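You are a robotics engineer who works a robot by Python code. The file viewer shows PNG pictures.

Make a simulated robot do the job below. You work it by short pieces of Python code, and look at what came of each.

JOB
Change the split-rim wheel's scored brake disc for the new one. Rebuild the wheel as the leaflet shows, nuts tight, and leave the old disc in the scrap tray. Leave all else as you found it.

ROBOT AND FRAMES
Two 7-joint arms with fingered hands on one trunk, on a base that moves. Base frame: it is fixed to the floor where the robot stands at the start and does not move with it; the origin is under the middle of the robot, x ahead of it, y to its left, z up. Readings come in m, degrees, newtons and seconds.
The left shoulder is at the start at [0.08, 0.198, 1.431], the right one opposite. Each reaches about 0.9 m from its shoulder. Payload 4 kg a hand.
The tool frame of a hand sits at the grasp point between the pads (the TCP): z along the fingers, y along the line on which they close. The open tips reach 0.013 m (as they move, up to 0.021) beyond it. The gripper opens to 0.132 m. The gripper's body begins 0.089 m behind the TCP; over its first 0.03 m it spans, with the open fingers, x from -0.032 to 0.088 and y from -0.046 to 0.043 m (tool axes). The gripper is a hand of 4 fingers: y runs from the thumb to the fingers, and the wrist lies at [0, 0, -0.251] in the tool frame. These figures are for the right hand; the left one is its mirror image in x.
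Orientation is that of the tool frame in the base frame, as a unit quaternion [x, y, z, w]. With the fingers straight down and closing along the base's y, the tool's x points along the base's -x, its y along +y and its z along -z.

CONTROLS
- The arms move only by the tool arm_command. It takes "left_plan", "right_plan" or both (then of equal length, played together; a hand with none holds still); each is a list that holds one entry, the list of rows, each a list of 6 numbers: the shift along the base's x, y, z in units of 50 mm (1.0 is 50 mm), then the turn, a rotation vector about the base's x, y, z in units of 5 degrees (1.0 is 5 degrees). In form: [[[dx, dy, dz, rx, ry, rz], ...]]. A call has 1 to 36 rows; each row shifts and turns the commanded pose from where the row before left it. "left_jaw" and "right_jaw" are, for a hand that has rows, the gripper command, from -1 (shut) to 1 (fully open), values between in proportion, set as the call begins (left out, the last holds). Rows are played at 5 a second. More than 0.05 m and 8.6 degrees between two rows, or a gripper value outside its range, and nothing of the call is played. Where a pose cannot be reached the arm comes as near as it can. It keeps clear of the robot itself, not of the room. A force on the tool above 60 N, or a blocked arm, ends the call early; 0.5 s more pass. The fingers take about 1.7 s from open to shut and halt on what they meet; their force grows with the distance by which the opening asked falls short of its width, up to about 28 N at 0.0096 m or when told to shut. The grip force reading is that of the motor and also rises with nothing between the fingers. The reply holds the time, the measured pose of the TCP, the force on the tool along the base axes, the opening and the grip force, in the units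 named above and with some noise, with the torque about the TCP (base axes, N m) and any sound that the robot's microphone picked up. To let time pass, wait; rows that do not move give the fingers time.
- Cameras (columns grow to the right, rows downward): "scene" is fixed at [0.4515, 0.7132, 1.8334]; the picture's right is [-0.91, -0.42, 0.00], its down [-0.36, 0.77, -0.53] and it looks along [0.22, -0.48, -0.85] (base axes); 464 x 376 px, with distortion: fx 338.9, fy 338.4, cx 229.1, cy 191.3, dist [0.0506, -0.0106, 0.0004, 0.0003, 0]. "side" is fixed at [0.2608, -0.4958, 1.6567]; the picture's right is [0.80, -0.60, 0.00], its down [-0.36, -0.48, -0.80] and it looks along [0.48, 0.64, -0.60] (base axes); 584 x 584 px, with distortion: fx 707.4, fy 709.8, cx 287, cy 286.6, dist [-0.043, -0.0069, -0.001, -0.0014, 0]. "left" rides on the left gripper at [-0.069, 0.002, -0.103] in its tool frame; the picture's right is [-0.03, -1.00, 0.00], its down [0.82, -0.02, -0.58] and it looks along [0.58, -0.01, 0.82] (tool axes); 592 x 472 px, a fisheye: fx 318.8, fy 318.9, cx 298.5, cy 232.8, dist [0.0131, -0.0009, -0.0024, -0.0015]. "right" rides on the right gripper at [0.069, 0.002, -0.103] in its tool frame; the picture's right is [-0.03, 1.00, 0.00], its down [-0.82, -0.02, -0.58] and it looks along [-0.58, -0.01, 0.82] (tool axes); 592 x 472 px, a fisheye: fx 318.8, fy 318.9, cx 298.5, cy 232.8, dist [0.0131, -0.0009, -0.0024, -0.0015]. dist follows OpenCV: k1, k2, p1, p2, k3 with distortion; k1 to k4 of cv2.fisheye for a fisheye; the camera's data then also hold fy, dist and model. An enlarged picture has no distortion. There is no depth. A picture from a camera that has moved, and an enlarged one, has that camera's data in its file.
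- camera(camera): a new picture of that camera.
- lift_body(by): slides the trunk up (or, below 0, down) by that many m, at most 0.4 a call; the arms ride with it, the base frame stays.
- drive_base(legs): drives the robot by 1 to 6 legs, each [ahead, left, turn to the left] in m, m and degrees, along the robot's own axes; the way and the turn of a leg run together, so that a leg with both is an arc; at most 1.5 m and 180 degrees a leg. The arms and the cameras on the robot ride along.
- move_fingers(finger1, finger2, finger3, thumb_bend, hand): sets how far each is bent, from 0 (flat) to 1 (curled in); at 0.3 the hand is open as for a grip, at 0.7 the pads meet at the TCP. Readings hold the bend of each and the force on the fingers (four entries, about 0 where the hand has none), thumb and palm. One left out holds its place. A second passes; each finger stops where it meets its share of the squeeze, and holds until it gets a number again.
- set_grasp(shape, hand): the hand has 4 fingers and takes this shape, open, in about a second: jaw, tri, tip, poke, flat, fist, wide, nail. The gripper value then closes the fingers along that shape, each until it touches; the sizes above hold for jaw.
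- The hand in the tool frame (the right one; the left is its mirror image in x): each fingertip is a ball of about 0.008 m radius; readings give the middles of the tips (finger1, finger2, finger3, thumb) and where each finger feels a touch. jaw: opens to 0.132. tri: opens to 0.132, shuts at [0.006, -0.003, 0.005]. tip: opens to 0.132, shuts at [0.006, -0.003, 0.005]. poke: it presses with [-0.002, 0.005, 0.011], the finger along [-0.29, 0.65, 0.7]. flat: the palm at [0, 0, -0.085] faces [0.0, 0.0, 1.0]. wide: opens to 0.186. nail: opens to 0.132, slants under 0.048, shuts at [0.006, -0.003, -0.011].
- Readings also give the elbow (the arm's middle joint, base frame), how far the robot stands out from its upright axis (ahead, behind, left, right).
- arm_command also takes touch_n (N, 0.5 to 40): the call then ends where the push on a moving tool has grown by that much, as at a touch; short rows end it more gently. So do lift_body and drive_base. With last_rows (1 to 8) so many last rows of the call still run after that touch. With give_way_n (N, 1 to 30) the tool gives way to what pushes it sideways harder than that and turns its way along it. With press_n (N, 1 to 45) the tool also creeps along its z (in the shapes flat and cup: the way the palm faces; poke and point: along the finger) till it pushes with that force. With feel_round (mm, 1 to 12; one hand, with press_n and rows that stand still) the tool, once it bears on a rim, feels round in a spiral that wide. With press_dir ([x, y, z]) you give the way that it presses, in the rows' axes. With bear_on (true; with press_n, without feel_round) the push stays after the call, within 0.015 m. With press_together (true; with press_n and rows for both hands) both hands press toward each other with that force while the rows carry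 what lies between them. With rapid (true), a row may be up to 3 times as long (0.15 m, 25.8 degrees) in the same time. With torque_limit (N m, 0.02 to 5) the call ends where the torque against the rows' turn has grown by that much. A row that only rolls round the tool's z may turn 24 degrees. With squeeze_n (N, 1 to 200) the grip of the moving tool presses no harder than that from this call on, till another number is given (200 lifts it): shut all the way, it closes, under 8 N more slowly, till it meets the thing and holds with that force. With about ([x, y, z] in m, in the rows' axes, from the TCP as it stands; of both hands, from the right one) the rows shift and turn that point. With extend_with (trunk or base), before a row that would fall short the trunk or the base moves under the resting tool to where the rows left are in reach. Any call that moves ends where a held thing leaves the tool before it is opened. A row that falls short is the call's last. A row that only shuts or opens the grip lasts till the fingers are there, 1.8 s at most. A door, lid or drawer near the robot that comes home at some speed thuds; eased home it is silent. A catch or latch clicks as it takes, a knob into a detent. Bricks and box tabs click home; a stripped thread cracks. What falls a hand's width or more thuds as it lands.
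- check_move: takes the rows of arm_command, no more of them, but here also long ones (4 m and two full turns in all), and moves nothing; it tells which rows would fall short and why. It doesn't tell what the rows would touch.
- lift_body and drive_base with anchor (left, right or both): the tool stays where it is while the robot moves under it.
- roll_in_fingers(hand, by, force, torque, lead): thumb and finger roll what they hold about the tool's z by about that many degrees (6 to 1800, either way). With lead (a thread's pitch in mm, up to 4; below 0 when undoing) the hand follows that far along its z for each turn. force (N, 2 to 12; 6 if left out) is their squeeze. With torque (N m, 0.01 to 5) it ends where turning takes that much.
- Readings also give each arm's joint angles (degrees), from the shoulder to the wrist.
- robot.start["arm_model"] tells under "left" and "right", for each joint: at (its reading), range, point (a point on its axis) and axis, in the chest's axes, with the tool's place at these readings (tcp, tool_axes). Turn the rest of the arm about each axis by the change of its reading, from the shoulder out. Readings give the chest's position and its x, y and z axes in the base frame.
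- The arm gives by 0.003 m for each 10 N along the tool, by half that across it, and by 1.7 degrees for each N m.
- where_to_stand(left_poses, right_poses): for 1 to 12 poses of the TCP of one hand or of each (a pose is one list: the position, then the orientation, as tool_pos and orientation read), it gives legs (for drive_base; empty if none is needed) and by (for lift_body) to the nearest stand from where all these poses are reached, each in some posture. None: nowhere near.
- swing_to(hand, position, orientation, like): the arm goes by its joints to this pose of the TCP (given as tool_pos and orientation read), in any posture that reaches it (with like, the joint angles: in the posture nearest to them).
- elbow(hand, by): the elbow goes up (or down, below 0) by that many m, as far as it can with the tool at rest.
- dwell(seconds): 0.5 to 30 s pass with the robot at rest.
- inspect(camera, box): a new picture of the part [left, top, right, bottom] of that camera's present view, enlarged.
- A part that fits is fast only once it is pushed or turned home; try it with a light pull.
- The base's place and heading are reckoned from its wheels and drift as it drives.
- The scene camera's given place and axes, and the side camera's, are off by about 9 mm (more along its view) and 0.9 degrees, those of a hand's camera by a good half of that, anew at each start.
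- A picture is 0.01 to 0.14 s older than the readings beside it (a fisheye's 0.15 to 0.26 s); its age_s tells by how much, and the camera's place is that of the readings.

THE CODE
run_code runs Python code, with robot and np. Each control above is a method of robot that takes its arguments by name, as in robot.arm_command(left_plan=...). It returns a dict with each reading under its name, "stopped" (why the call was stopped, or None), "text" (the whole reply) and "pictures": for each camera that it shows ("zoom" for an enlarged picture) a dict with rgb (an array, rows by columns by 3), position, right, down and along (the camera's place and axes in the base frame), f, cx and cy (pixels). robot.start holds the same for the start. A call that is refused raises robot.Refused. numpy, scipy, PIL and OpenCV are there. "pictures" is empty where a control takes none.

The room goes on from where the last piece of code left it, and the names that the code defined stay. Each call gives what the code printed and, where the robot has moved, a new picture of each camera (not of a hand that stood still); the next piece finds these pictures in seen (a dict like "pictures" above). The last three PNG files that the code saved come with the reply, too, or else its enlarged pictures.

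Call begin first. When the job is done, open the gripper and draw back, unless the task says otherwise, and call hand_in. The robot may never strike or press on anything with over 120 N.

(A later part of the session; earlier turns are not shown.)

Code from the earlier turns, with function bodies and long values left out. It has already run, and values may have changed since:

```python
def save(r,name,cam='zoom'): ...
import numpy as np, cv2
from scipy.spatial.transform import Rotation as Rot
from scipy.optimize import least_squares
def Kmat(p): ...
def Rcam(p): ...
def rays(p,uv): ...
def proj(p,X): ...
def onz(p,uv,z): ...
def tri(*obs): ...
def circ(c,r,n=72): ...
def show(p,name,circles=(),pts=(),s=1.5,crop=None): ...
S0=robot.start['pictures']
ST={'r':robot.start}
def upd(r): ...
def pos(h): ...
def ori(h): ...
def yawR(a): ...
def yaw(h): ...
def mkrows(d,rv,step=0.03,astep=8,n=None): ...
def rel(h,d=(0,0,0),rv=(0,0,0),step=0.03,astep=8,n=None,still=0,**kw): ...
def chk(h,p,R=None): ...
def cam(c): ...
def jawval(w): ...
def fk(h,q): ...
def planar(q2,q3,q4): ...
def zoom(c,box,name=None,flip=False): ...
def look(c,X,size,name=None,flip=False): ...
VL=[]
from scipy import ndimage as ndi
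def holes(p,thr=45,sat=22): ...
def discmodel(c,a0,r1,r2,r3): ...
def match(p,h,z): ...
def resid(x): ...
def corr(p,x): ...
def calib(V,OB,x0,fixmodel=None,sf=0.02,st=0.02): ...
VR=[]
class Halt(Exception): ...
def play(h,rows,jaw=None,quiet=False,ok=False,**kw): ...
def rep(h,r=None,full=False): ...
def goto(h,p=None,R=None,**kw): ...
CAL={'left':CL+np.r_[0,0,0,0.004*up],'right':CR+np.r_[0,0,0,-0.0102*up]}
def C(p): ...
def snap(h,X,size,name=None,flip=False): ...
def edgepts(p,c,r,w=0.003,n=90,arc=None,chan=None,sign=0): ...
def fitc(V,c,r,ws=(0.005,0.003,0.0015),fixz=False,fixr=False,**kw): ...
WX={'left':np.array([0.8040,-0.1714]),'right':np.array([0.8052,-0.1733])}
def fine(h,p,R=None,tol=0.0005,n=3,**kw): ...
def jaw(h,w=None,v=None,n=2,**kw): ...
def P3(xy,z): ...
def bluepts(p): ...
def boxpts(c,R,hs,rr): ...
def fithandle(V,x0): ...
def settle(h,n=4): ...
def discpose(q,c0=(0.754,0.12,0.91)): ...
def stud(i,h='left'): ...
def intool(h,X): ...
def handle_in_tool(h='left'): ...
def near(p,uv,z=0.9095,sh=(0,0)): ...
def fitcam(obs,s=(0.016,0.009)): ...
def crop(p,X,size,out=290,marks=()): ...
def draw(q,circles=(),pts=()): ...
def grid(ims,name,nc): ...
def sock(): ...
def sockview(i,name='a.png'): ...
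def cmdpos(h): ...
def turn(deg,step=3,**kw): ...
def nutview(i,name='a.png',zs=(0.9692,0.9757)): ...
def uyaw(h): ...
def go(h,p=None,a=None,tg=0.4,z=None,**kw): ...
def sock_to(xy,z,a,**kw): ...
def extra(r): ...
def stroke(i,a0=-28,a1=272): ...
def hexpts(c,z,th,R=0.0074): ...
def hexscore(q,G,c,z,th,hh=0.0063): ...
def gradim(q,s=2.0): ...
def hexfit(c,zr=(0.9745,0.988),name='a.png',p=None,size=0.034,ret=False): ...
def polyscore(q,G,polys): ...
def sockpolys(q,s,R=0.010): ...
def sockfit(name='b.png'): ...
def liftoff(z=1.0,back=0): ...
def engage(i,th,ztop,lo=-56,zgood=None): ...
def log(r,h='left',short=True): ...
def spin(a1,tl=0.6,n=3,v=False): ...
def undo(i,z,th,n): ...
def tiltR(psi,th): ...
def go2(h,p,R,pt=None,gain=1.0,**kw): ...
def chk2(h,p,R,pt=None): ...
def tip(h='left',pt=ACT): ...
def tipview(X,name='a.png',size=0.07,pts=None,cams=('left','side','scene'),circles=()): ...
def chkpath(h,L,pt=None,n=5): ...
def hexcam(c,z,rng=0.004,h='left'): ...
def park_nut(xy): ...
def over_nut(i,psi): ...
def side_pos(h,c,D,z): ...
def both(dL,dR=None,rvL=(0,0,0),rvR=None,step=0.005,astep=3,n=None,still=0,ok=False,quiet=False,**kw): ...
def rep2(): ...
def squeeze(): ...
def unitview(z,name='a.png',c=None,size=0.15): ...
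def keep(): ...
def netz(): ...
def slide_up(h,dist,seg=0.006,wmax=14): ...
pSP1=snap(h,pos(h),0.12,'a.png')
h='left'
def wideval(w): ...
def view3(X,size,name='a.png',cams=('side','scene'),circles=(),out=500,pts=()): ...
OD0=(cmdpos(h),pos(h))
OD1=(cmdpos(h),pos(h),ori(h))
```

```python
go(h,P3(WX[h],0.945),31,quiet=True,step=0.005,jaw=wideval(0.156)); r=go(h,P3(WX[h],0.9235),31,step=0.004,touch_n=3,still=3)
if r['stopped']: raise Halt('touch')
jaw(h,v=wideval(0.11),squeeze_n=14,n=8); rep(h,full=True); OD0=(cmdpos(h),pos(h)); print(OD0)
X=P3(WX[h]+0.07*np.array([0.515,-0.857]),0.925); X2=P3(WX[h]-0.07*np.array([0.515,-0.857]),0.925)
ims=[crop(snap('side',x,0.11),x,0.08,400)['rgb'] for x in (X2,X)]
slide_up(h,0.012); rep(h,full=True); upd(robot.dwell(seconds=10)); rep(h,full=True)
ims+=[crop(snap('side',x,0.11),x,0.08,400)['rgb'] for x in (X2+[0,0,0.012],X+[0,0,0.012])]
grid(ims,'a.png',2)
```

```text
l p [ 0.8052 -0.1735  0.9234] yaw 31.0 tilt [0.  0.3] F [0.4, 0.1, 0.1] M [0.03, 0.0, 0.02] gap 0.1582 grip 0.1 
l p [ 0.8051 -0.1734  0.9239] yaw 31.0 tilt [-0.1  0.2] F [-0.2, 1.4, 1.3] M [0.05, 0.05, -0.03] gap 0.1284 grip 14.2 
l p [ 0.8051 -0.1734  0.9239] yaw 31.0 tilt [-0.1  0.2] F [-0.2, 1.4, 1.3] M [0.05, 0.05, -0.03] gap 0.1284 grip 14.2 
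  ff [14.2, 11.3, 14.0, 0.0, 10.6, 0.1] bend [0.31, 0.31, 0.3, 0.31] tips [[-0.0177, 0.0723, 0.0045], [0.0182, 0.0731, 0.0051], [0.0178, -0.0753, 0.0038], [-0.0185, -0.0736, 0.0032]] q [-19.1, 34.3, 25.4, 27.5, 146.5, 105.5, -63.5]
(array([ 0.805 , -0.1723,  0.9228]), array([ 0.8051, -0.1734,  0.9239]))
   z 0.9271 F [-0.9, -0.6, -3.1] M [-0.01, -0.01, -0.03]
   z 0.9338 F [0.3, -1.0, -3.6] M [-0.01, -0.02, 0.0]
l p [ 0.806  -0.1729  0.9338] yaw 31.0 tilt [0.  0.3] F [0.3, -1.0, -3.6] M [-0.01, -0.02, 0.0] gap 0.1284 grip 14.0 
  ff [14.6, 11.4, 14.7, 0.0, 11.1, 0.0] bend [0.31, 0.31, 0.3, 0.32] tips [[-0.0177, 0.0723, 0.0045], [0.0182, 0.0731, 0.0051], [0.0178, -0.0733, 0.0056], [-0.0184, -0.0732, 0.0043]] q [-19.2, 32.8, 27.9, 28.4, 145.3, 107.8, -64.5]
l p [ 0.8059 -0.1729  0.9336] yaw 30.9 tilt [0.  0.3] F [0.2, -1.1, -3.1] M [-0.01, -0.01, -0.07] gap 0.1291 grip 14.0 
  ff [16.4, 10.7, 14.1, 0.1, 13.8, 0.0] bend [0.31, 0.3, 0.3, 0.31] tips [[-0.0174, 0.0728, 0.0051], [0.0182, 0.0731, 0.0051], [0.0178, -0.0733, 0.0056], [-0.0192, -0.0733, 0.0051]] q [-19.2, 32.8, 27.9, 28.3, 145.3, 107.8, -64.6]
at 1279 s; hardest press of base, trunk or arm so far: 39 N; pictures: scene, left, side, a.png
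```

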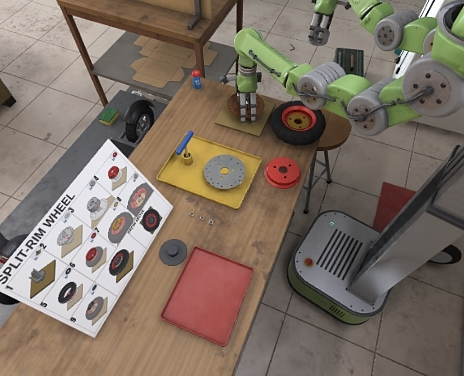

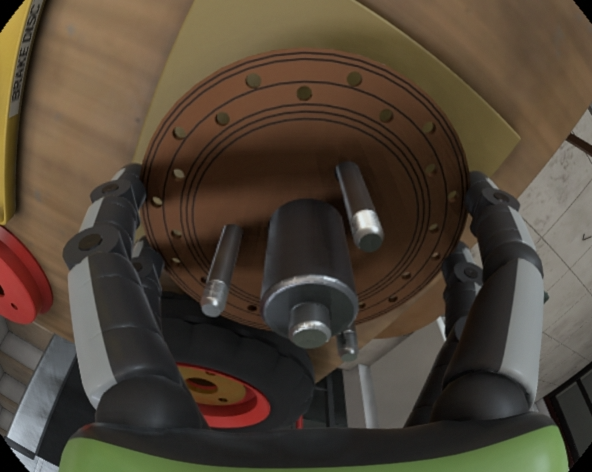

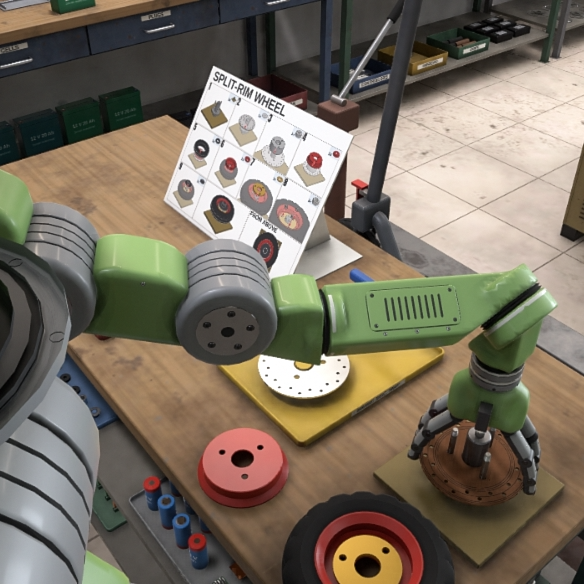

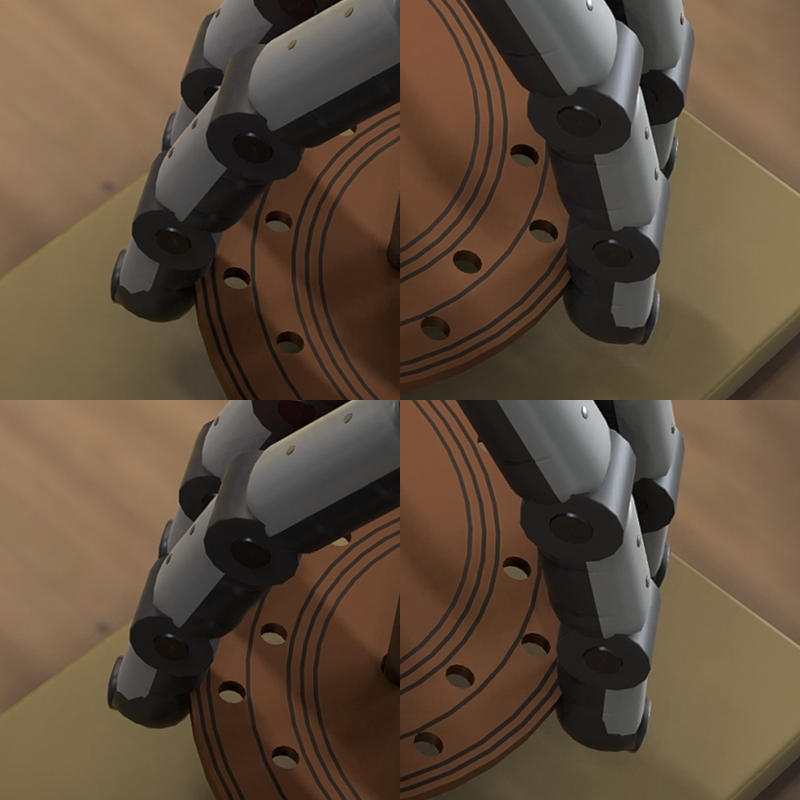

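```python
TC={}
def calc_toolcam(h):
    upd(robot.dwell(seconds=0.5)); p=C({**cam(h),'cam':h}); Ri=ori(h).inv()
    return np.r_[Ri.apply(p['position']-pos(h))],Ri.as_matrix()@Rcam(p)
Ls=[]
for p in VL:
    q=corr(p,CAL['left']); Ri=p['R'].inv(); Ls.append((Ri.apply(q['position']-p['tcp']),Ri.as_matrix()@Rcam(q)))
TC['left']=(np.median([l[0] for l in Ls],0),Rot.from_matrix([l[1] for l in Ls]).mean().as_matrix())
Ls=[]
for p in VR:
    q=corr(p,CAL['right']); Ri=p['R'].inv(); Ls.append((Ri.apply(q['position']-p['tcp']),Ri.as_matrix()@Rcam(q)))
TC['right']=(np.median([l[0] for l in Ls],0),Rot.from_matrix([l[1] for l in Ls]).mean().as_matrix())
print(TC, calc_toolcam('left'))
FL=np.diag([-1.,1,-1])   # 'upright' hand frame = base axes when the hand is down at yaw 0
def handframe(p):
    t,R=TC[p['cam']]; q=dict(p); R=FL@R; q['position']=FL@t; q['right'],q['down'],q['along']=R[:,0],R[:,1],R[:,2]; return q
def partcircles(kind):
    a=np.radians(120*np.arange(3)); L=[((0.03*np.cos(b),0.03*np.sin(b),0),0.0045) for b in a]
    if kind in('disc','olddisc'):
        L+=[(((0.055 if k%2==0 else 0.062)*np.cos(np.radians(15*k)),(0.055 if k%2==0 else 0.062)*np.sin(np.radians(15*k)),0),0.0025) for k in range(24)]
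    if kind=='olddisc': return L[3:]
    L.append(((0,0,0),0.015))
    if kind in('ring','spacer'): L.append(((0,0,0),0.040))
    if kind=='rim': L.append(((0,0,0),0.0535))
    return L
def partT(x): return Rot.from_euler('zyx',[x[3],x[5],x[4]],degrees=True),np.array(x[:3])
def partfit(V,kind,x0,ws=(0.002,0.0012,0.0007),name=None,tiltw=0.0,circles=None):
    L=circles or partcircles(kind); x=np.array(x0,float); IM=[cv2.GaussianBlur(np.asarray(p['rgb']).astype(np.float32),(0,0),0.8) for p in V]
    pts=[];nr=[]
    for c,r in L:
        n=int(np.clip(r*2000,10,48)); a=np.linspace(0,2*np.pi,n,endpoint=False); d=np.stack([np.cos(a),np.sin(a),0*a],1); pts.append(np.array(c)+r*d); nr.append(d)
    pts=np.vstack(pts); nr=np.vstack(nr)
    for w in ws:
        R,t=partT(x); tt=np.linspace(-w,w,21); OBS=[]
        for p,im in zip(V,IM):
            P=R.apply((pts[:,None]+nr[:,None]*tt[None,:,None]).reshape(-1,3))+t; uv=proj(p,P).reshape(len(pts),21,2)
            ok=(uv.min((1,2))>2)&(uv[...,0].max(1)<im.shape[1]-3)&(uv[...,1].max(1)<im.shape[0]-3)
            v=np.stack([ndi.map_coordinates(im[...,k],[uv[...,1],uv[...,0]],order=1,mode='nearest') for k in range(3)],-1)
            g=np.linalg.norm(np.gradient(v,axis=1),axis=2); k=g[:,1:-1].argmax(1)+1; ii=np.arange(len(pts)); pl=np.linalg.norm(uv[:,1]-uv[:,0],axis=1)
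            ok&=(g[ii,k]/pl>2.5)&(k>1)&(k<19)
            den=g[ii,k-1]-2*g[ii,k]+g[ii,k+1]; fr=np.where(den<0,0.5*(g[ii,k-1]-g[ii,k+1])/np.minimum(den,-1e-6),0)
            e=uv[ii,k]+(uv[ii,k+1]-uv[ii,k-1])/2*fr[:,None]; OBS.append((ok,rays(p,e)))
        def f(x):
            R,t=partT(x); Ri=R.inv(); out=[]
            for p,(ok,d) in zip(V,OBS):
                o=Ri.apply(p['position']-t); dd=Ri.apply(d[ok]); s=(pts[ok,2]-o[2])/dd[:,2]; out.append((((o+dd*s[:,None])-pts[ok])*nr[ok]).sum(1)*1000)
            return np.r_[np.concatenate(out),np.array(x[4:6])*tiltw]
        s=least_squares(f,x,loss='cauchy',f_scale=w*150,x_scale=[.001]*3+[1,1,1]); x=s.x
    R,t=partT(x); ST['ims']=[draw(p,[R.apply(pts)+t]) for p in V]
    if name: grid(ST['ims'],name,len(V))
    print('%s xyz mm'%kind,(x[:3]*1000).round(2),'angle %.2f tilt %.2f %.2f'%tuple(x[3:]),'med %.2f n %d/%d'%(np.median(abs(s.fun)),len(s.fun),len(pts)*len(V))); return x
def partsearch(p,kind,x0,rng=0.004,arng=6,zr=0.0):
    L=partcircles(kind); G=gradim(p,2.5); polys=[circ(np.array(c),r,int(np.clip(r*1200,8,30))) for c,r in L]; n=[len(q) for q in polys]
    P=np.vstack(polys); Tn=np.vstack([np.gradient(q,axis=0) for q in polys])*0.1
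    def sc(x):
        R,t=partT(x); X=R.apply(P)+t; uv=proj(p,X); d=proj(p,X+R.apply(Tn))-uv; nn=np.stack([-d[:,1],d[:,0]],1); nn/=np.linalg.norm(nn,axis=1,keepdims=True)+1e-9
        g=G[np.clip(uv[:,1].round().astype(int),0,G.shape[0]-1),np.clip(uv[:,0].round().astype(int),0,G.shape[1]-1)]
        return np.sqrt(np.linalg.norm(g[...,0]*nn[:,None,0]+g[...,1]*nn[:,None,1],axis=-1)).mean()
    g=np.arange(-rng,rng+1e-6,0.001); x0=np.array(x0,float)
    return x0+np.array(max((sc(x0+d),tuple(d)) for d in (np.array([a,b,c,t,0,0]) for a in g for b in g for c in np.arange(-zr,zr+1e-6,0.002) for t in np.arange(-arng,arng+.1,1.5)))[1])
def inhand(h,kind,x0,size=0.15,name=None,search=False,**kw):
    p=handframe(snap(h,pos(h)+ori(h).apply([0,0,-x0[2]]),size))
    if search: x0=partsearch(p,kind,x0,0.003,3,0.004)
    return partfit([p],kind,x0,name=name,**kw)
xo=inhand('left','olddisc',[0,0,0.002,2.1-31,0,0],name='a.png',search=True)
for k in range(3):
    upd(robot.dwell(seconds=8)); xo=inhand('left','olddisc',xo)
xs=inhand('right','spacer',[0,0,0.008,2.1,0,0],size=0.11,name='b.png',search=True)
xs1=partfit([handframe(pSP1)],'spacer',partsearch(handframe(pSP1),'spacer',[0,0,0.008,2.1,0,0],0.003,3,0.004))
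```

```text
{'left': (array([-0.0731,  0.0034, -0.1086]), array([[-0.0156,  0.8166,  0.577 ],
       [-0.9999, -0.0119, -0.0102],
       [-0.0014, -0.5771,  0.8167]])), 'right': (array([ 0.0718,  0.0038, -0.0937]), array([[-0.0226, -0.8136, -0.5809],
       [ 0.9997, -0.0183, -0.0132],
       [ 0.0001, -0.5811,  0.8139]]))} (array([-0.0738,  0.0058, -0.1085]), array([[-0.0133,  0.8163,  0.5774],
       [-0.9999, -0.0091, -0.0101],
       [-0.003 , -0.5775,  0.8164]]))
olddisc xyz mm [-0.73 -0.9   3.34] angle -27.92 tilt 0.20 -2.06 med 0.07 n 196/240
olddisc xyz mm [-0.72 -0.92  3.35] angle -27.92 tilt 0.19 -2.18 med 0.07 n 197/240
olddisc xyz mm [-0.78 -0.99  3.53] angle -27.92 tilt 0.20 -1.60 med 0.07 n 198/240
olddisc xyz mm [-0.69 -0.99  3.49] angle -27.84 tilt 0.09 -1.73 med 0.08 n 197/240
spacer xyz mm [ 0.04 -1.57  1.64] angle 0.11 tilt 0.06 0.25 med 0.07 n 104/108
spacer xyz mm [ 0.35 -1.34  8.43] angle 1.60 tilt 0.09 0.00 med 0.04 n 109/108
at 1303 s; hardest press of base, trunk or arm so far: 39 N; pictures: scene, side, a.png, b.png
```

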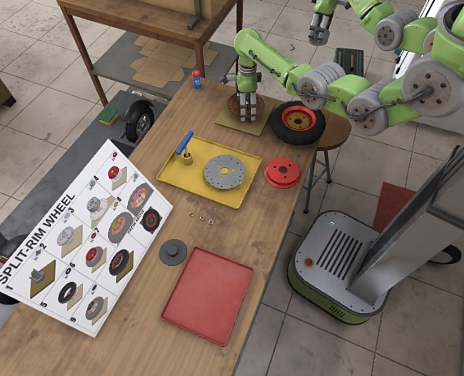

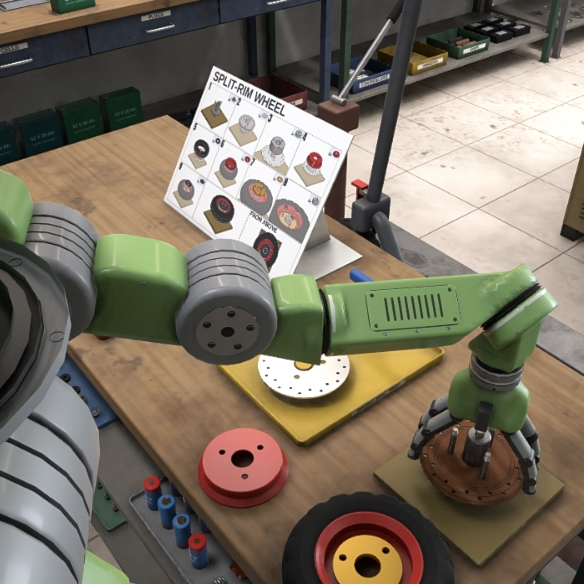

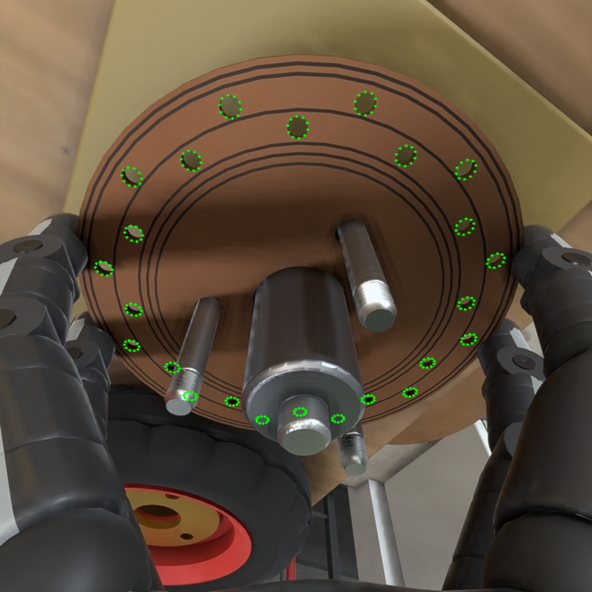

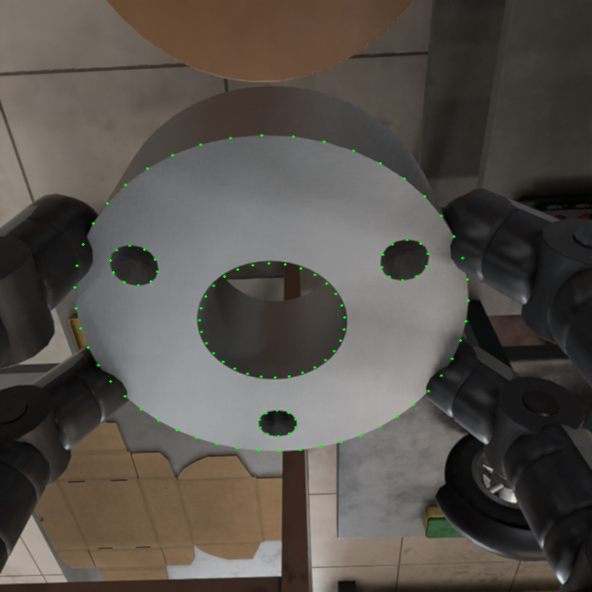

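```python
rep('right',full=True)
for k in range(3):
    rel(h,(0,0,0.008),step=0.002,quiet=True); rel(h,(0,0,-0.008),step=0.002,still=2,quiet=True); xo=inhand('left','olddisc',xo,ws=(0.003,0.0015,0.0007)); print(ST['r']['left_finger forces'],ST['r']['left_wrist_force'])
for k in range(2):
    rel(h,(0,0,0.015),step=0.015,quiet=True); rel(h,(0,0,-0.015),step=0.015,still=2,quiet=True); xo=inhand('left','olddisc',xo,ws=(0.003,0.0015,0.0007)); print(ST['r']['left_finger forces'],ST['r']['left_wrist_force'])
xs=inhand('right','spacer',xs,size=0.11)
```

```text
r p [ 0.6601 -0.5406  1.038 ] yaw 0.1 tilt [0.3 0.2] F [0.8, -0.1, -2.4] M [-0.01, 0.0, 0.04] gap 0.0648 grip 20.3 
  ff [20.6, 18.7, 20.4, 0.0, 18.2, 0.1] bend [0.51, 0.51, 0.5, 0.5] tips [[0.0181, 0.0396, 0.0047], [-0.0182, 0.0401, 0.005], [-0.0175, -0.0413, 0.0044], [0.0189, -0.0405, 0.0048]] q [21.6, 9.2, 50.0, 55.2, 117.5, 151.4, -4.3]
olddisc xyz mm [-0.87 -1.08  3.07] angle -27.76 tilt 0.10 -3.18 med 0.08 n 194/240
[15.0, 9.1, 12.9, 0.0, 13.9, 0.0] [2.0, -2.6, -1.3]
olddisc xyz mm [-0.95 -0.86  2.64] angle -27.61 tilt 0.19 -3.44 med 0.08 n 198/240
[16.0, 9.6, 12.3, 0.0, 13.4, 0.1] [0.2, 0.2, -2.8]
olddisc xyz mm [-1.05 -0.82  2.12] angle -27.62 tilt 0.14 -4.76 med 0.09 n 192/240
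[15.8, 9.3, 12.3, 0.0, 13.0, 0.1] [0.4, 0.4, -1.8]
olddisc xyz mm [-1.07 -1.07  1.65] angle -27.62 tilt 0.03 -5.90 med 0.08 n 195/240
[14.2, 9.0, 12.2, 0.0, 13.6, 0.0] [2.3, -1.2, -1.1]
olddisc xyz mm [-0.71 -1.24  1.54] angle -27.00 tilt -0.63 -6.52 med 0.27 n 136/240
[14.6, 8.1, 11.8, 0.0, 13.3, 0.0] [1.2, -1.9, -0.2]
spacer xyz mm [ 0.23 -1.55  1.62] angle 0.36 tilt 0.13 0.16 med 0.05 n 105/108
at 1316 s; hardest press of base, trunk or arm so far: 39 N; pictures: scene, side, 2077_zoom.png, 2081_zoom.png, 2083_zoom.png
```

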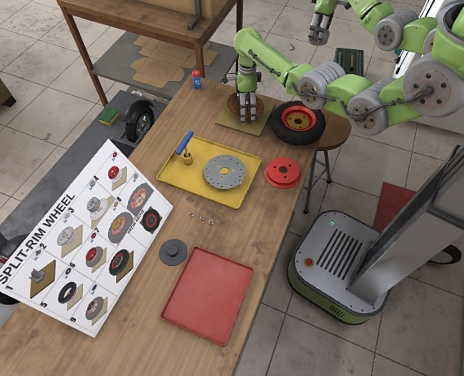

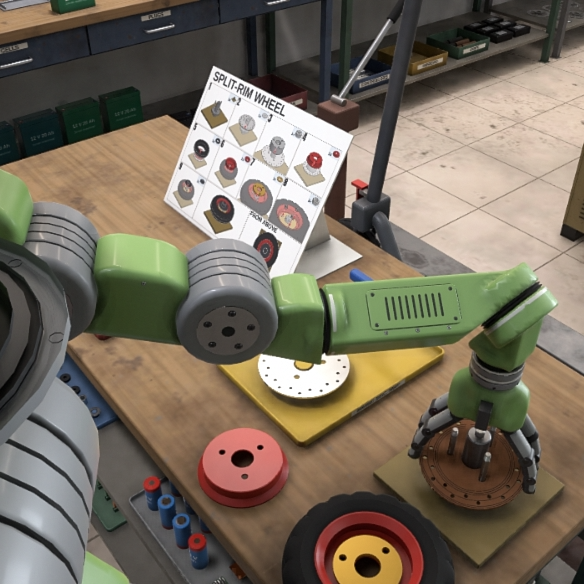

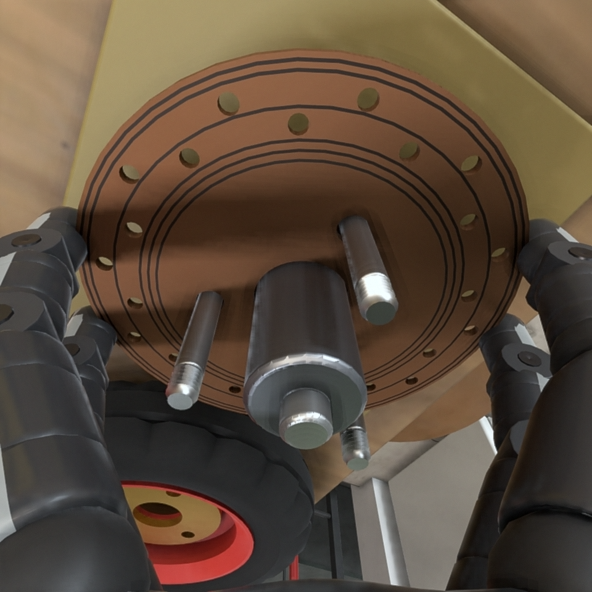

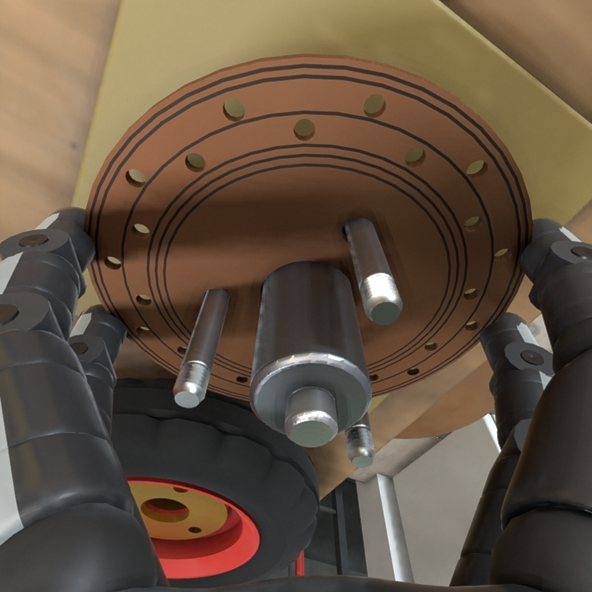

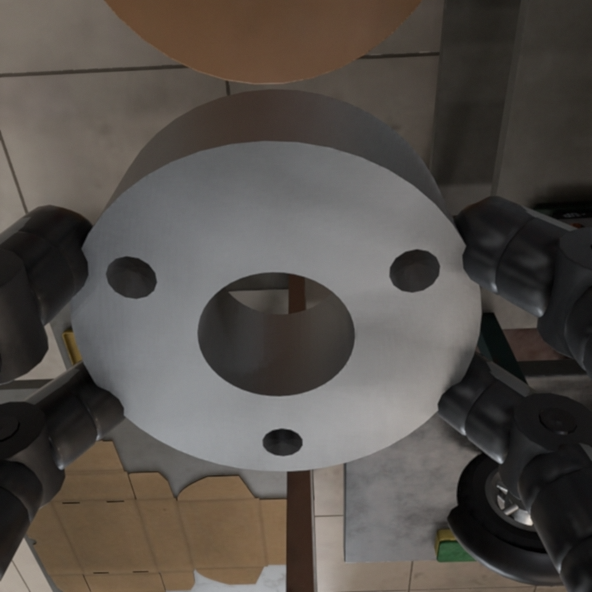

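```python
r=rel(h,(0,0,-0.008),step=0.001,touch_n=3); jaw(h,v=wideval(0.156),n=6,ok=True)
play('right',[[0]*6]*3,squeeze_n=200); rep('right',full=True); xs=inhand('right','spacer',xs,size=0.11)
for st in (0.002,0.004):
    rel('right',(0.002,0.02,0),step=st,still=2,quiet=True); xs0=xs; xs=inhand('right','spacer',xs,size=0.11)
    if xs0[2]-xs[2]>0.0008: break
```

```text
l p [ 0.8055 -0.1724  0.9302] yaw 30.4 tilt [-0.6  0.1] F [1.9, 0.6, 0.5] M [-0.1, 0.11, -0.08] gap 0.1278 grip 13.8 STOP
l p [ 0.8057 -0.1722  0.9299] yaw 31.0 tilt [-0.2  0.4] F [-0.4, 0.0, -0.1] M [-0.01, 0.01, 0.02] gap 0.1546 grip 0.0 
r p [ 0.6616 -0.5381  1.0393] yaw 0.1 tilt [0.3 0.2] F [-0.2, 0.2, -4.4] M [0.0, -0.01, 0.02] gap 0.064 grip 28.2 
r p [ 0.6616 -0.5381  1.0393] yaw 0.1 tilt [0.3 0.2] F [-0.2, 0.2, -4.4] M [0.0, -0.01, 0.02] gap 0.064 grip 28.2 
  ff [27.8, 26.8, 26.1, 0.0, 27.2, 0.1] bend [0.51, 0.51, 0.5, 0.5] tips [[0.0183, 0.0384, 0.0047], [-0.0179, 0.0391, 0.0052], [-0.0175, -0.0413, 0.0044], [0.0192, -0.0408, 0.0051]] q [21.3, 8.9, 50.2, 55.3, 117.3, 151.6, -4.2]
spacer xyz mm [ 0.08 -1.58  1.78] angle 0.00 tilt 0.05 0.42 med 0.05 n 103/108
spacer xyz mm [ 0.07 -1.58  1.74] angle -0.00 tilt 0.09 0.32 med 0.05 n 104/108
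spacer xyz mm [ 0.03 -1.59  1.79] angle 0.01 tilt 0.09 0.41 med 0.05 n 104/108
at 1328 s; hardest press of base, trunk or arm so far: 39 N; pictures: scene, right, left, side, 2089_zoom.png, 2092_zoom.png, 2095_zoom.png
```

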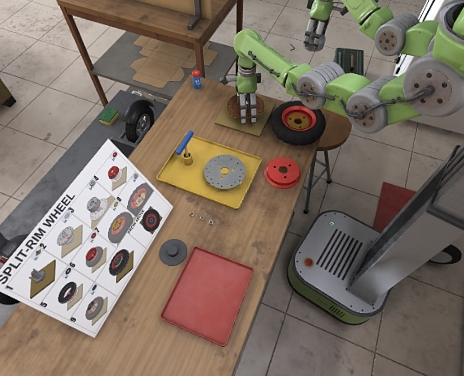

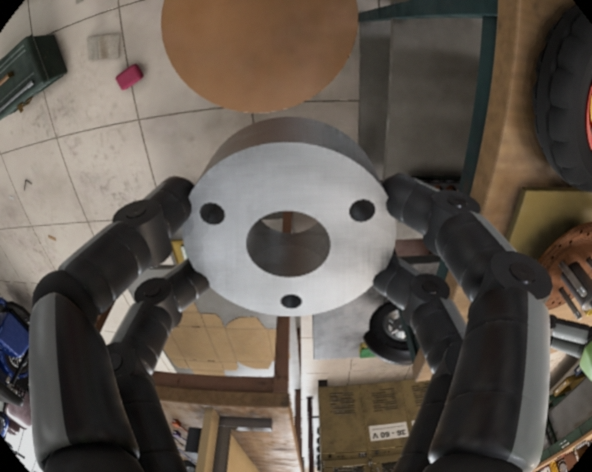

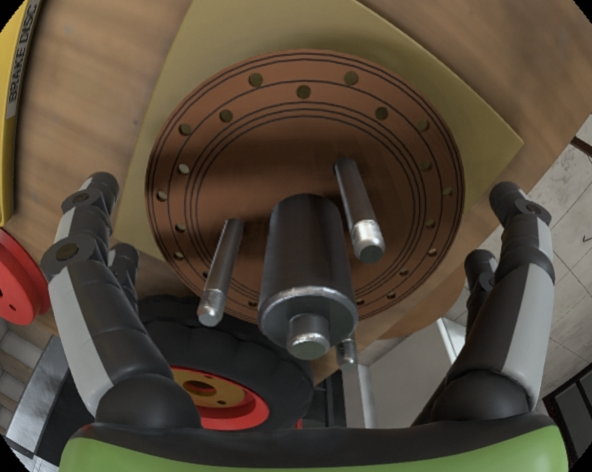

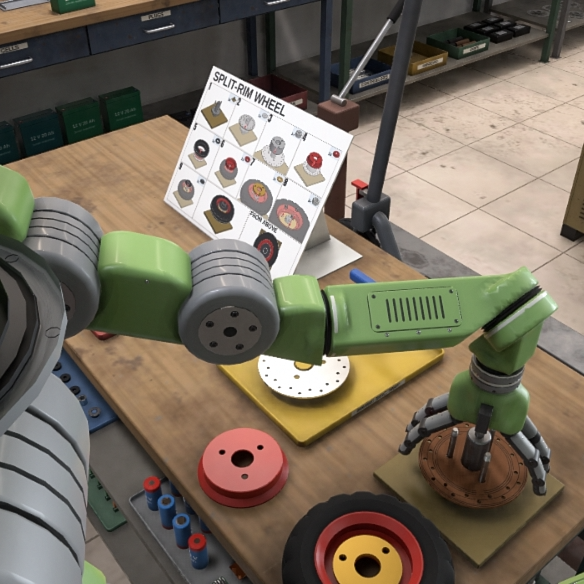

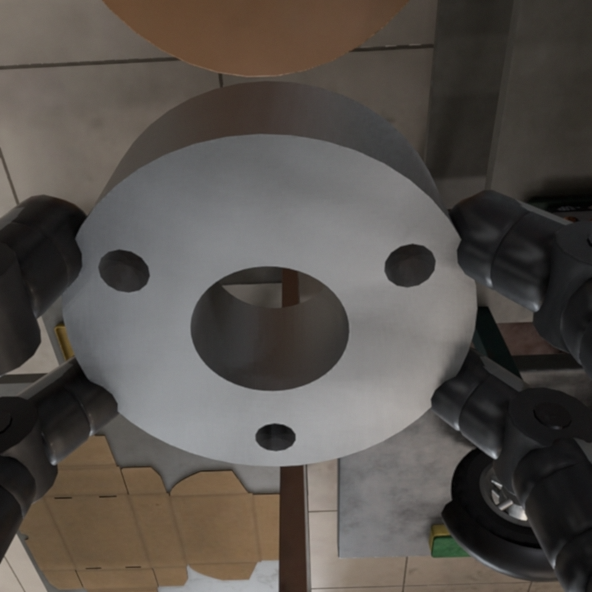

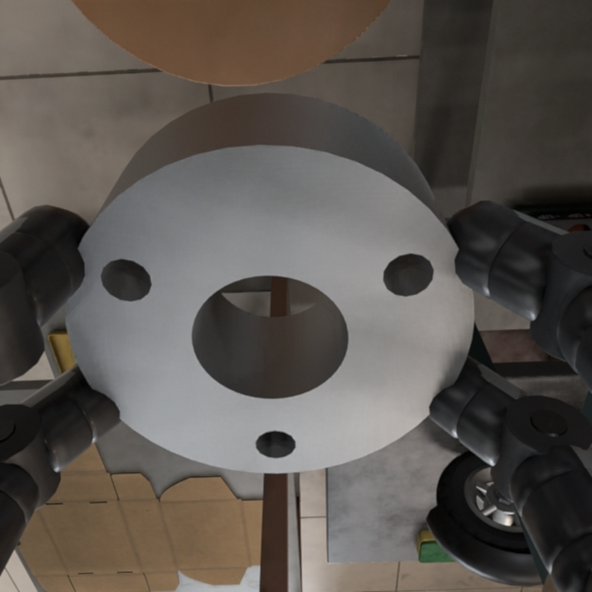

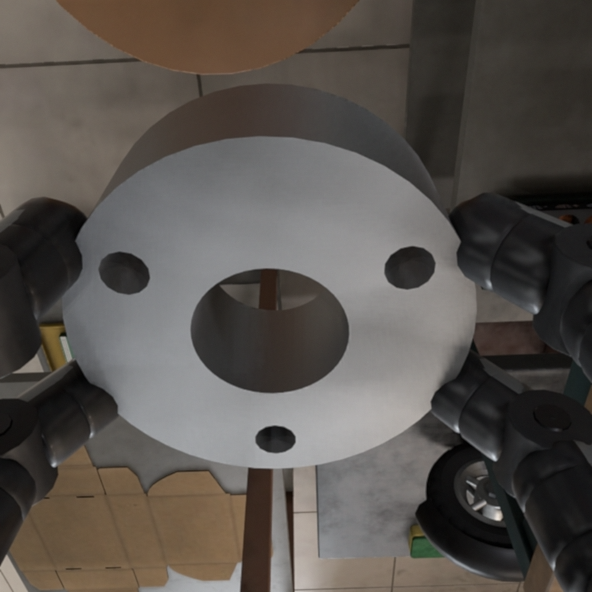

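```python
import inspect as _ins
r=robot.dwell(seconds=0.5)
print(r['text'])
```

```text
clock: 1328.0
left_tool_pos: [0.8056, -0.1722, 0.9299]
left_orientation: [-0.268, 0.964, 0.003, -0.001]
left_wrist_force: [0.2, 0.3, 0.8]
left_mean force: [0.22, 0.11, 0.39]
left_moment: [0.0, -0.01, -0.01]
left_finger_gap: 0.1546
left_grip_force: 0.0
left_shape: wide
left_bend: [0.19, 0.19, 0.19, 0.13]
left_finger forces: [0.0, 0.1, 0.1, 0.0, 0.0, 0.1]
left_fingertips: [[-0.0175, 0.0861, -0.0023], [0.0181, 0.0865, -0.0025], [0.0181, -0.0857, -0.003], [-0.0184, -0.0862, -0.0019]]
left_joint angles: [-19.1, 34.8, 24.0, 29.5, 145.6, 107.3, -64.2]
left_elbow: [0.5364, -0.0261, 1.2266]
right_tool_pos: [0.6653, -0.4999, 1.0394]
right_orientation: [-0.001, 1.0, 0.002, 0.003]
right_wrist_force: [0.0, -0.7, -3.4]
right_mean force: [0.16, 0.06, -3.24]
right_moment: [0.01, 0.0, 0.04]
right_finger_gap: 0.064
right_grip_force: 27.9
right_shape: jaw
right_bend: [0.51, 0.51, 0.5, 0.5]
right_finger forces: [28.0, 27.0, 26.4, 0.0, 27.3, 0.0]
right_fingertips: [[0.0183, 0.0384, 0.0047], [-0.0179, 0.0391, 0.0052], [-0.0175, -0.0413, 0.0044], [0.0192, -0.0408, 0.0051]]
right_touch: [[0.0174, 0.0344, 0.0054], [-0.0171, 0.0357, 0.0042], [-0.017, -0.0365, 0.0052], [0.0172, -0.0363, 0.0057]]
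right_joint angles: [16.9, 4.0, 54.9, 55.7, 117.0, 151.9, -0.1]
right_elbow: [0.3995, -0.3698, 1.1972]
trunk travel left (down, up): [-0.83, 0.01]
robot x, y, heading: [0.1993, -0.078, -9.8]
stands out: [0.697, 0.275, 0.282, 0.409]
chest position: [0.2016, -0.0822, 1.421]
chest axes: [[0.9853, -0.171, -0.0033], [0.171, 0.9853, 0.0011], [0.0031, -0.0017, 1.0]]
hardest press of base, trunk or arm so far: 39 N
stops so far: 1
at 1328 s; hardest press of base, trunk or arm so far: 39 N; pictures: scene, side
```

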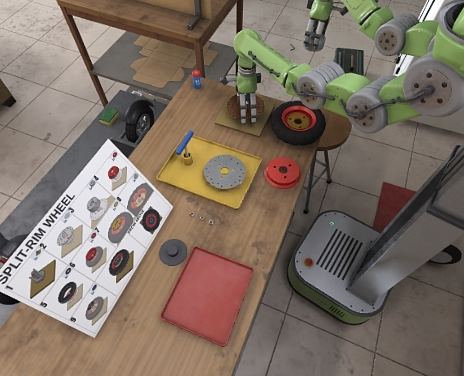

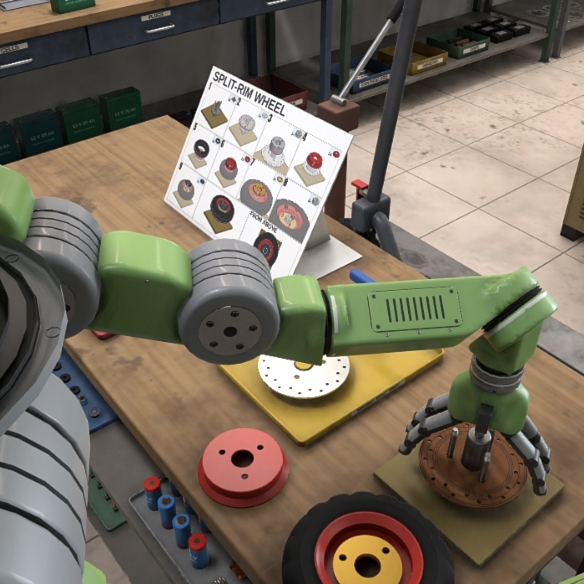

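```python
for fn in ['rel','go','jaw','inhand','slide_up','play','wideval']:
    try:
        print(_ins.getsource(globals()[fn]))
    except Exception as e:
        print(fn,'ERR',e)
view3([0.805,-0.172,0.93],0.26,'a.png',cams=('side','scene'),out=600)
snap('left',[0.805,-0.172,0.928],0.24,'b.png')
print(xo, xs)
```

```text
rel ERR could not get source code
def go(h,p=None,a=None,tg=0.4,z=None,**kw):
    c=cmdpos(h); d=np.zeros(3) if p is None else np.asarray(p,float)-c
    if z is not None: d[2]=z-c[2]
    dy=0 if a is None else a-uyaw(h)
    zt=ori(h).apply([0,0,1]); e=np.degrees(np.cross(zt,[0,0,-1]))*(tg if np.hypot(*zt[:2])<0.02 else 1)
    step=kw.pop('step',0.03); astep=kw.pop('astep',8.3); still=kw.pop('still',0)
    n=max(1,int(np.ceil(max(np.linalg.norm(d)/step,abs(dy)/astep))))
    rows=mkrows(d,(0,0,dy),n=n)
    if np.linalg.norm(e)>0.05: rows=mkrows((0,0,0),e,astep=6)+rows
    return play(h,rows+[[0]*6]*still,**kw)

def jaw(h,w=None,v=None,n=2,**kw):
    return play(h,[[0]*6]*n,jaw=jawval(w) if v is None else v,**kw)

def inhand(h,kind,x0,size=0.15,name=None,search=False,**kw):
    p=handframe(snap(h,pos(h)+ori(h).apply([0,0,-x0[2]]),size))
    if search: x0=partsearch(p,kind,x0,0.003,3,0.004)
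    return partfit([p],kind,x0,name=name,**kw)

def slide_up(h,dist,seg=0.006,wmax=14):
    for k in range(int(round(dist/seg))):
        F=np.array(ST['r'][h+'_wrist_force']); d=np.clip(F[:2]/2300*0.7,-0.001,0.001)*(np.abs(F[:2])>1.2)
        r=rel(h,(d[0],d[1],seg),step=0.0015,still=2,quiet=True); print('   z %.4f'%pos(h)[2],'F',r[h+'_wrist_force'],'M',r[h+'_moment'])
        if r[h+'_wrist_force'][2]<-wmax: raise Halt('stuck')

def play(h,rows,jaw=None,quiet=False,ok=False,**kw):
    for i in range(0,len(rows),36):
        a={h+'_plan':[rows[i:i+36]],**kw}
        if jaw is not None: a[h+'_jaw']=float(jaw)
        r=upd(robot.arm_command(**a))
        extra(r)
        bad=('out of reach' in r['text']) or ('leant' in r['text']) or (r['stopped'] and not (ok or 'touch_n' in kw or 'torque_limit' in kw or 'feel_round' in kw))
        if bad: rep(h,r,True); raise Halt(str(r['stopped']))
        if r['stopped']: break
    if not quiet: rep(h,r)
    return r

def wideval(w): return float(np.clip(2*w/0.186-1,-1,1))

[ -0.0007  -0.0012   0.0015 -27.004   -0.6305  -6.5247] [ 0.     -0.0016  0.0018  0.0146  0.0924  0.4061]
at 1328 s; hardest press of base, trunk or arm so far: 39 N; pictures: a.png, b.png
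```

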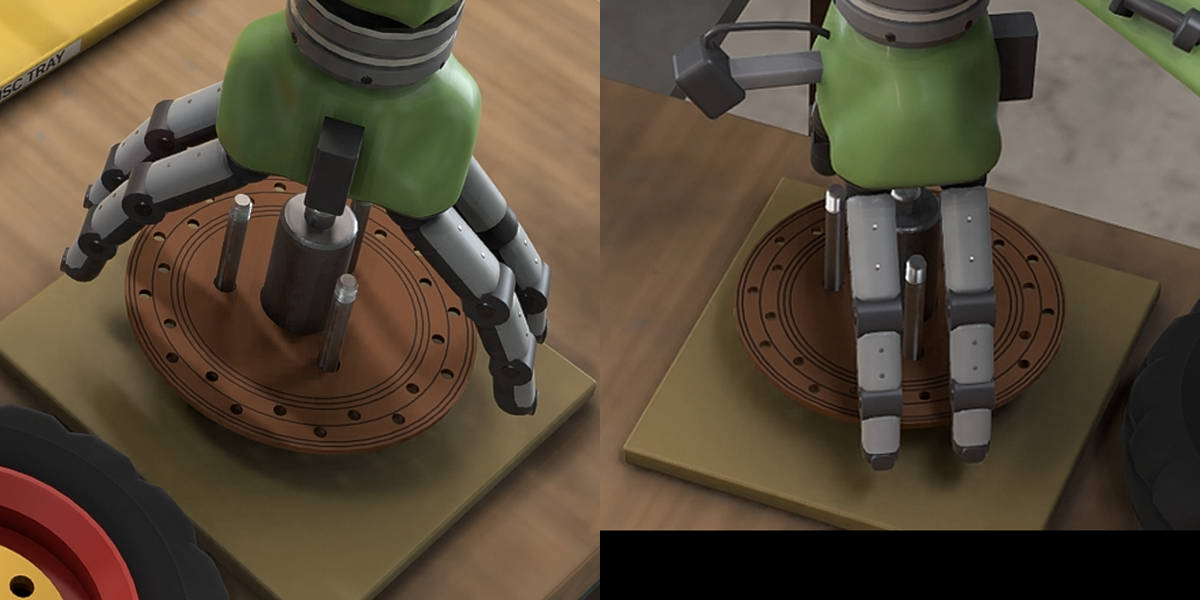

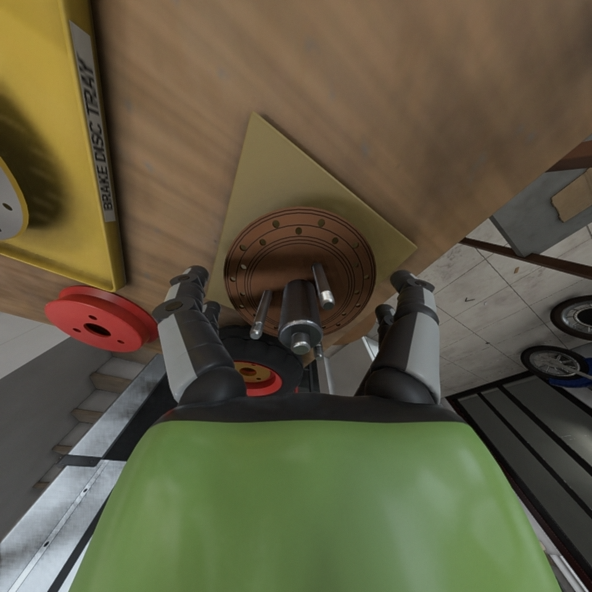

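```python
h='left'
print(cmdpos(h), uyaw(h))
r=go(h,[0.805,-0.1723,0.919],step=0.003,still=1,touch_n=4)
r=play(h,[[0]*6]*4,jaw=wideval(0.125),squeeze_n=10); rep(h,r,True)
r=play(h,[[0]*6]*4,jaw=-1,squeeze_n=200); rep(h,r,True)
xo=inhand(h,'olddisc',np.array([-0.0007,-0.0009,0.009,-27.9,0,0]),size=0.2,name='b.png')
print(xo)
view3([0.805,-0.172,0.93],0.22,'a.png',cams=('side','scene'),out=600)
```

```text
[ 0.8055 -0.1717  0.9301] 31.10371639467157
l p [ 0.8039 -0.1724  0.9194] yaw 31.0 tilt [-0.1 -0. ] F [0.5, 0.1, -0.6] M [0.02, 0.01, 0.02] gap 0.1546 grip 0.1 
l p [ 0.8038 -0.1725  0.9199] yaw 30.9 tilt [-0.1 -0.1] F [-1.3, -0.5, 0.8] M [-0.02, 0.0, -0.07] gap 0.1279 grip 9.1 
l p [ 0.8038 -0.1725  0.9199] yaw 30.9 tilt [-0.1 -0.1] F [-1.3, -0.5, 0.8] M [-0.02, 0.0, -0.07] gap 0.1279 grip 9.1 
  ff [6.3, 6.3, 7.4, 0.0, 4.6, 0.1] bend [0.3, 0.3, 0.3, 0.31] tips [[-0.0178, 0.0744, 0.0045], [0.0182, 0.0739, 0.0038], [0.0181, -0.076, 0.0044], [-0.0189, -0.0736, 0.0046]] q [-19.1, 35.1, 22.4, 29.5, 147.0, 105.0, -63.3]
l p [ 0.8037 -0.1725  0.9196] yaw 30.6 tilt [0.1 0. ] F [-1.5, 0.4, -0.1] M [0.0, -0.03, -0.28] gap 0.1255 grip 28.5 
l p [ 0.8037 -0.1725  0.9196] yaw 30.6 tilt [0.1 0. ] F [-1.5, 0.4, -0.1] M [0.0, -0.03, -0.28] gap 0.1255 grip 28.5 
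  ff [28.7, 28.7, 29.0, 0.0, 27.5, 0.1] bend [0.32, 0.31, 0.31, 0.32] tips [[-0.0171, 0.0724, 0.0046], [0.0189, 0.0722, 0.0053], [0.0179, -0.073, 0.0041], [-0.019, -0.0722, 0.0049]] q [-19.1, 35.0, 22.4, 29.5, 147.0, 105.0, -63.6]
olddisc xyz mm [-0.17 -0.99  9.18] angle -27.35 tilt 0.00 -0.22 med 0.14 n 191/240
[ -0.0002  -0.001    0.0092 -27.3537   0.0049  -0.2213]
at 1334 s; hardest press of base, trunk or arm so far: 39 N; pictures: scene, left, side, b.png, a.png
```

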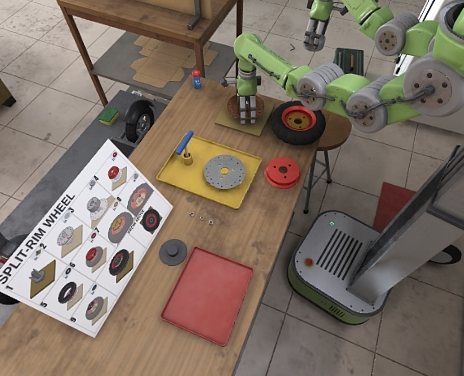

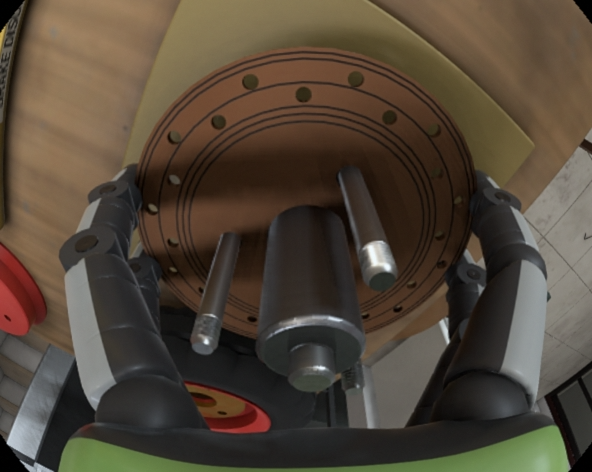

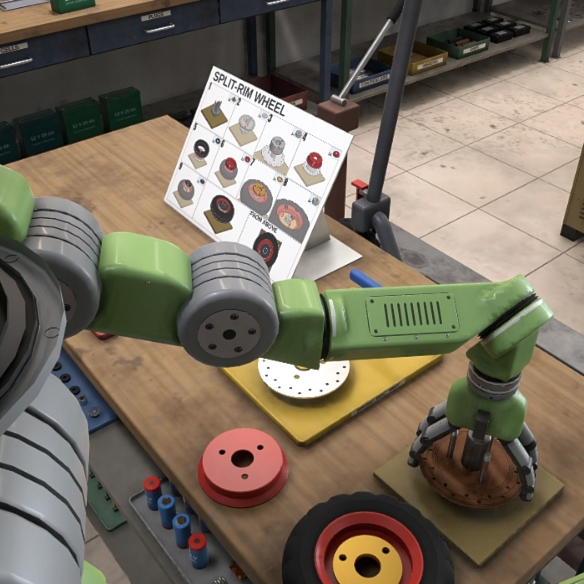

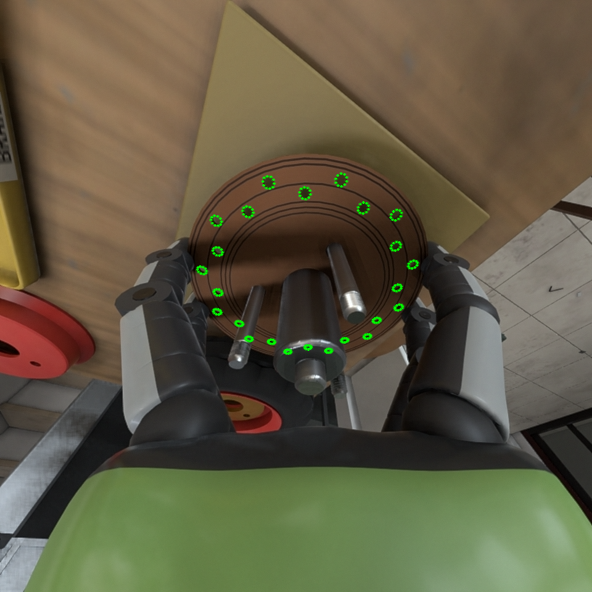

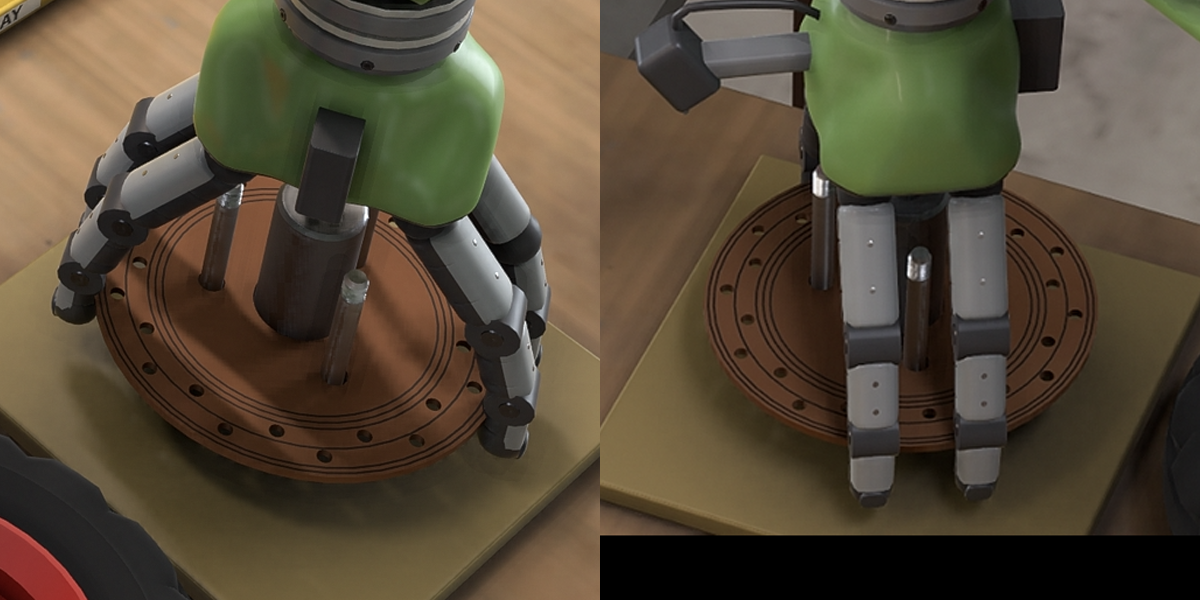

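```python
r=rel(h,(0,0,0),(0,0,-0.7),still=2)
r=rel(h,(0,0,0),(0,0,-0.3),still=2)
slide_up(h,0.018)
rep(h,None,True)
xo=inhand(h,'olddisc',xo,size=0.2,name='b.png')
```

```text
l p [ 0.8039 -0.1725  0.9197] yaw 30.3 tilt [0. 0.] F [-2.2, -0.1, 1.3] M [-0.07, -0.06, -0.05] gap 0.1255 grip 28.4 
l p [ 0.8039 -0.1725  0.9197] yaw 30.3 tilt [0. 0.] F [-0.2, 0.6, 0.1] M [-0.04, -0.01, 0.0] gap 0.1255 grip 28.2 
   z 0.9241 F [1.0, 0.0, -3.3] M [0.02, 0.02, 0.01]
   z 0.9305 F [-1.7, 0.1, -2.4] M [-0.01, -0.02, 0.0]
   z 0.9362 F [1.1, 1.0, -2.4] M [0.01, -0.03, -0.02]
l p [ 0.804  -0.1737  0.9362] yaw 29.8 tilt [-0.3  0.1] F [1.1, 1.0, -2.4] M [0.01, -0.03, -0.02] gap 0.1255 grip 27.8 
  ff [28.6, 28.8, 29.5, 0.1, 27.9, 0.0] bend [0.32, 0.31, 0.31, 0.32] tips [[-0.0171, 0.0724, 0.0046], [0.0189, 0.0722, 0.0053], [0.0186, -0.0718, 0.0037], [-0.0182, -0.0735, 0.0046]] q [-19.2, 33.1, 26.2, 30.5, 144.9, 109.1, -66.3]
olddisc xyz mm [-0.13 -1.01  8.88] angle -27.16 tilt -0.03 -0.15 med 0.13 n 187/240
at 1341 s; hardest press of base, trunk or arm so far: 39 N; pictures: scene, left, side, b.png
```

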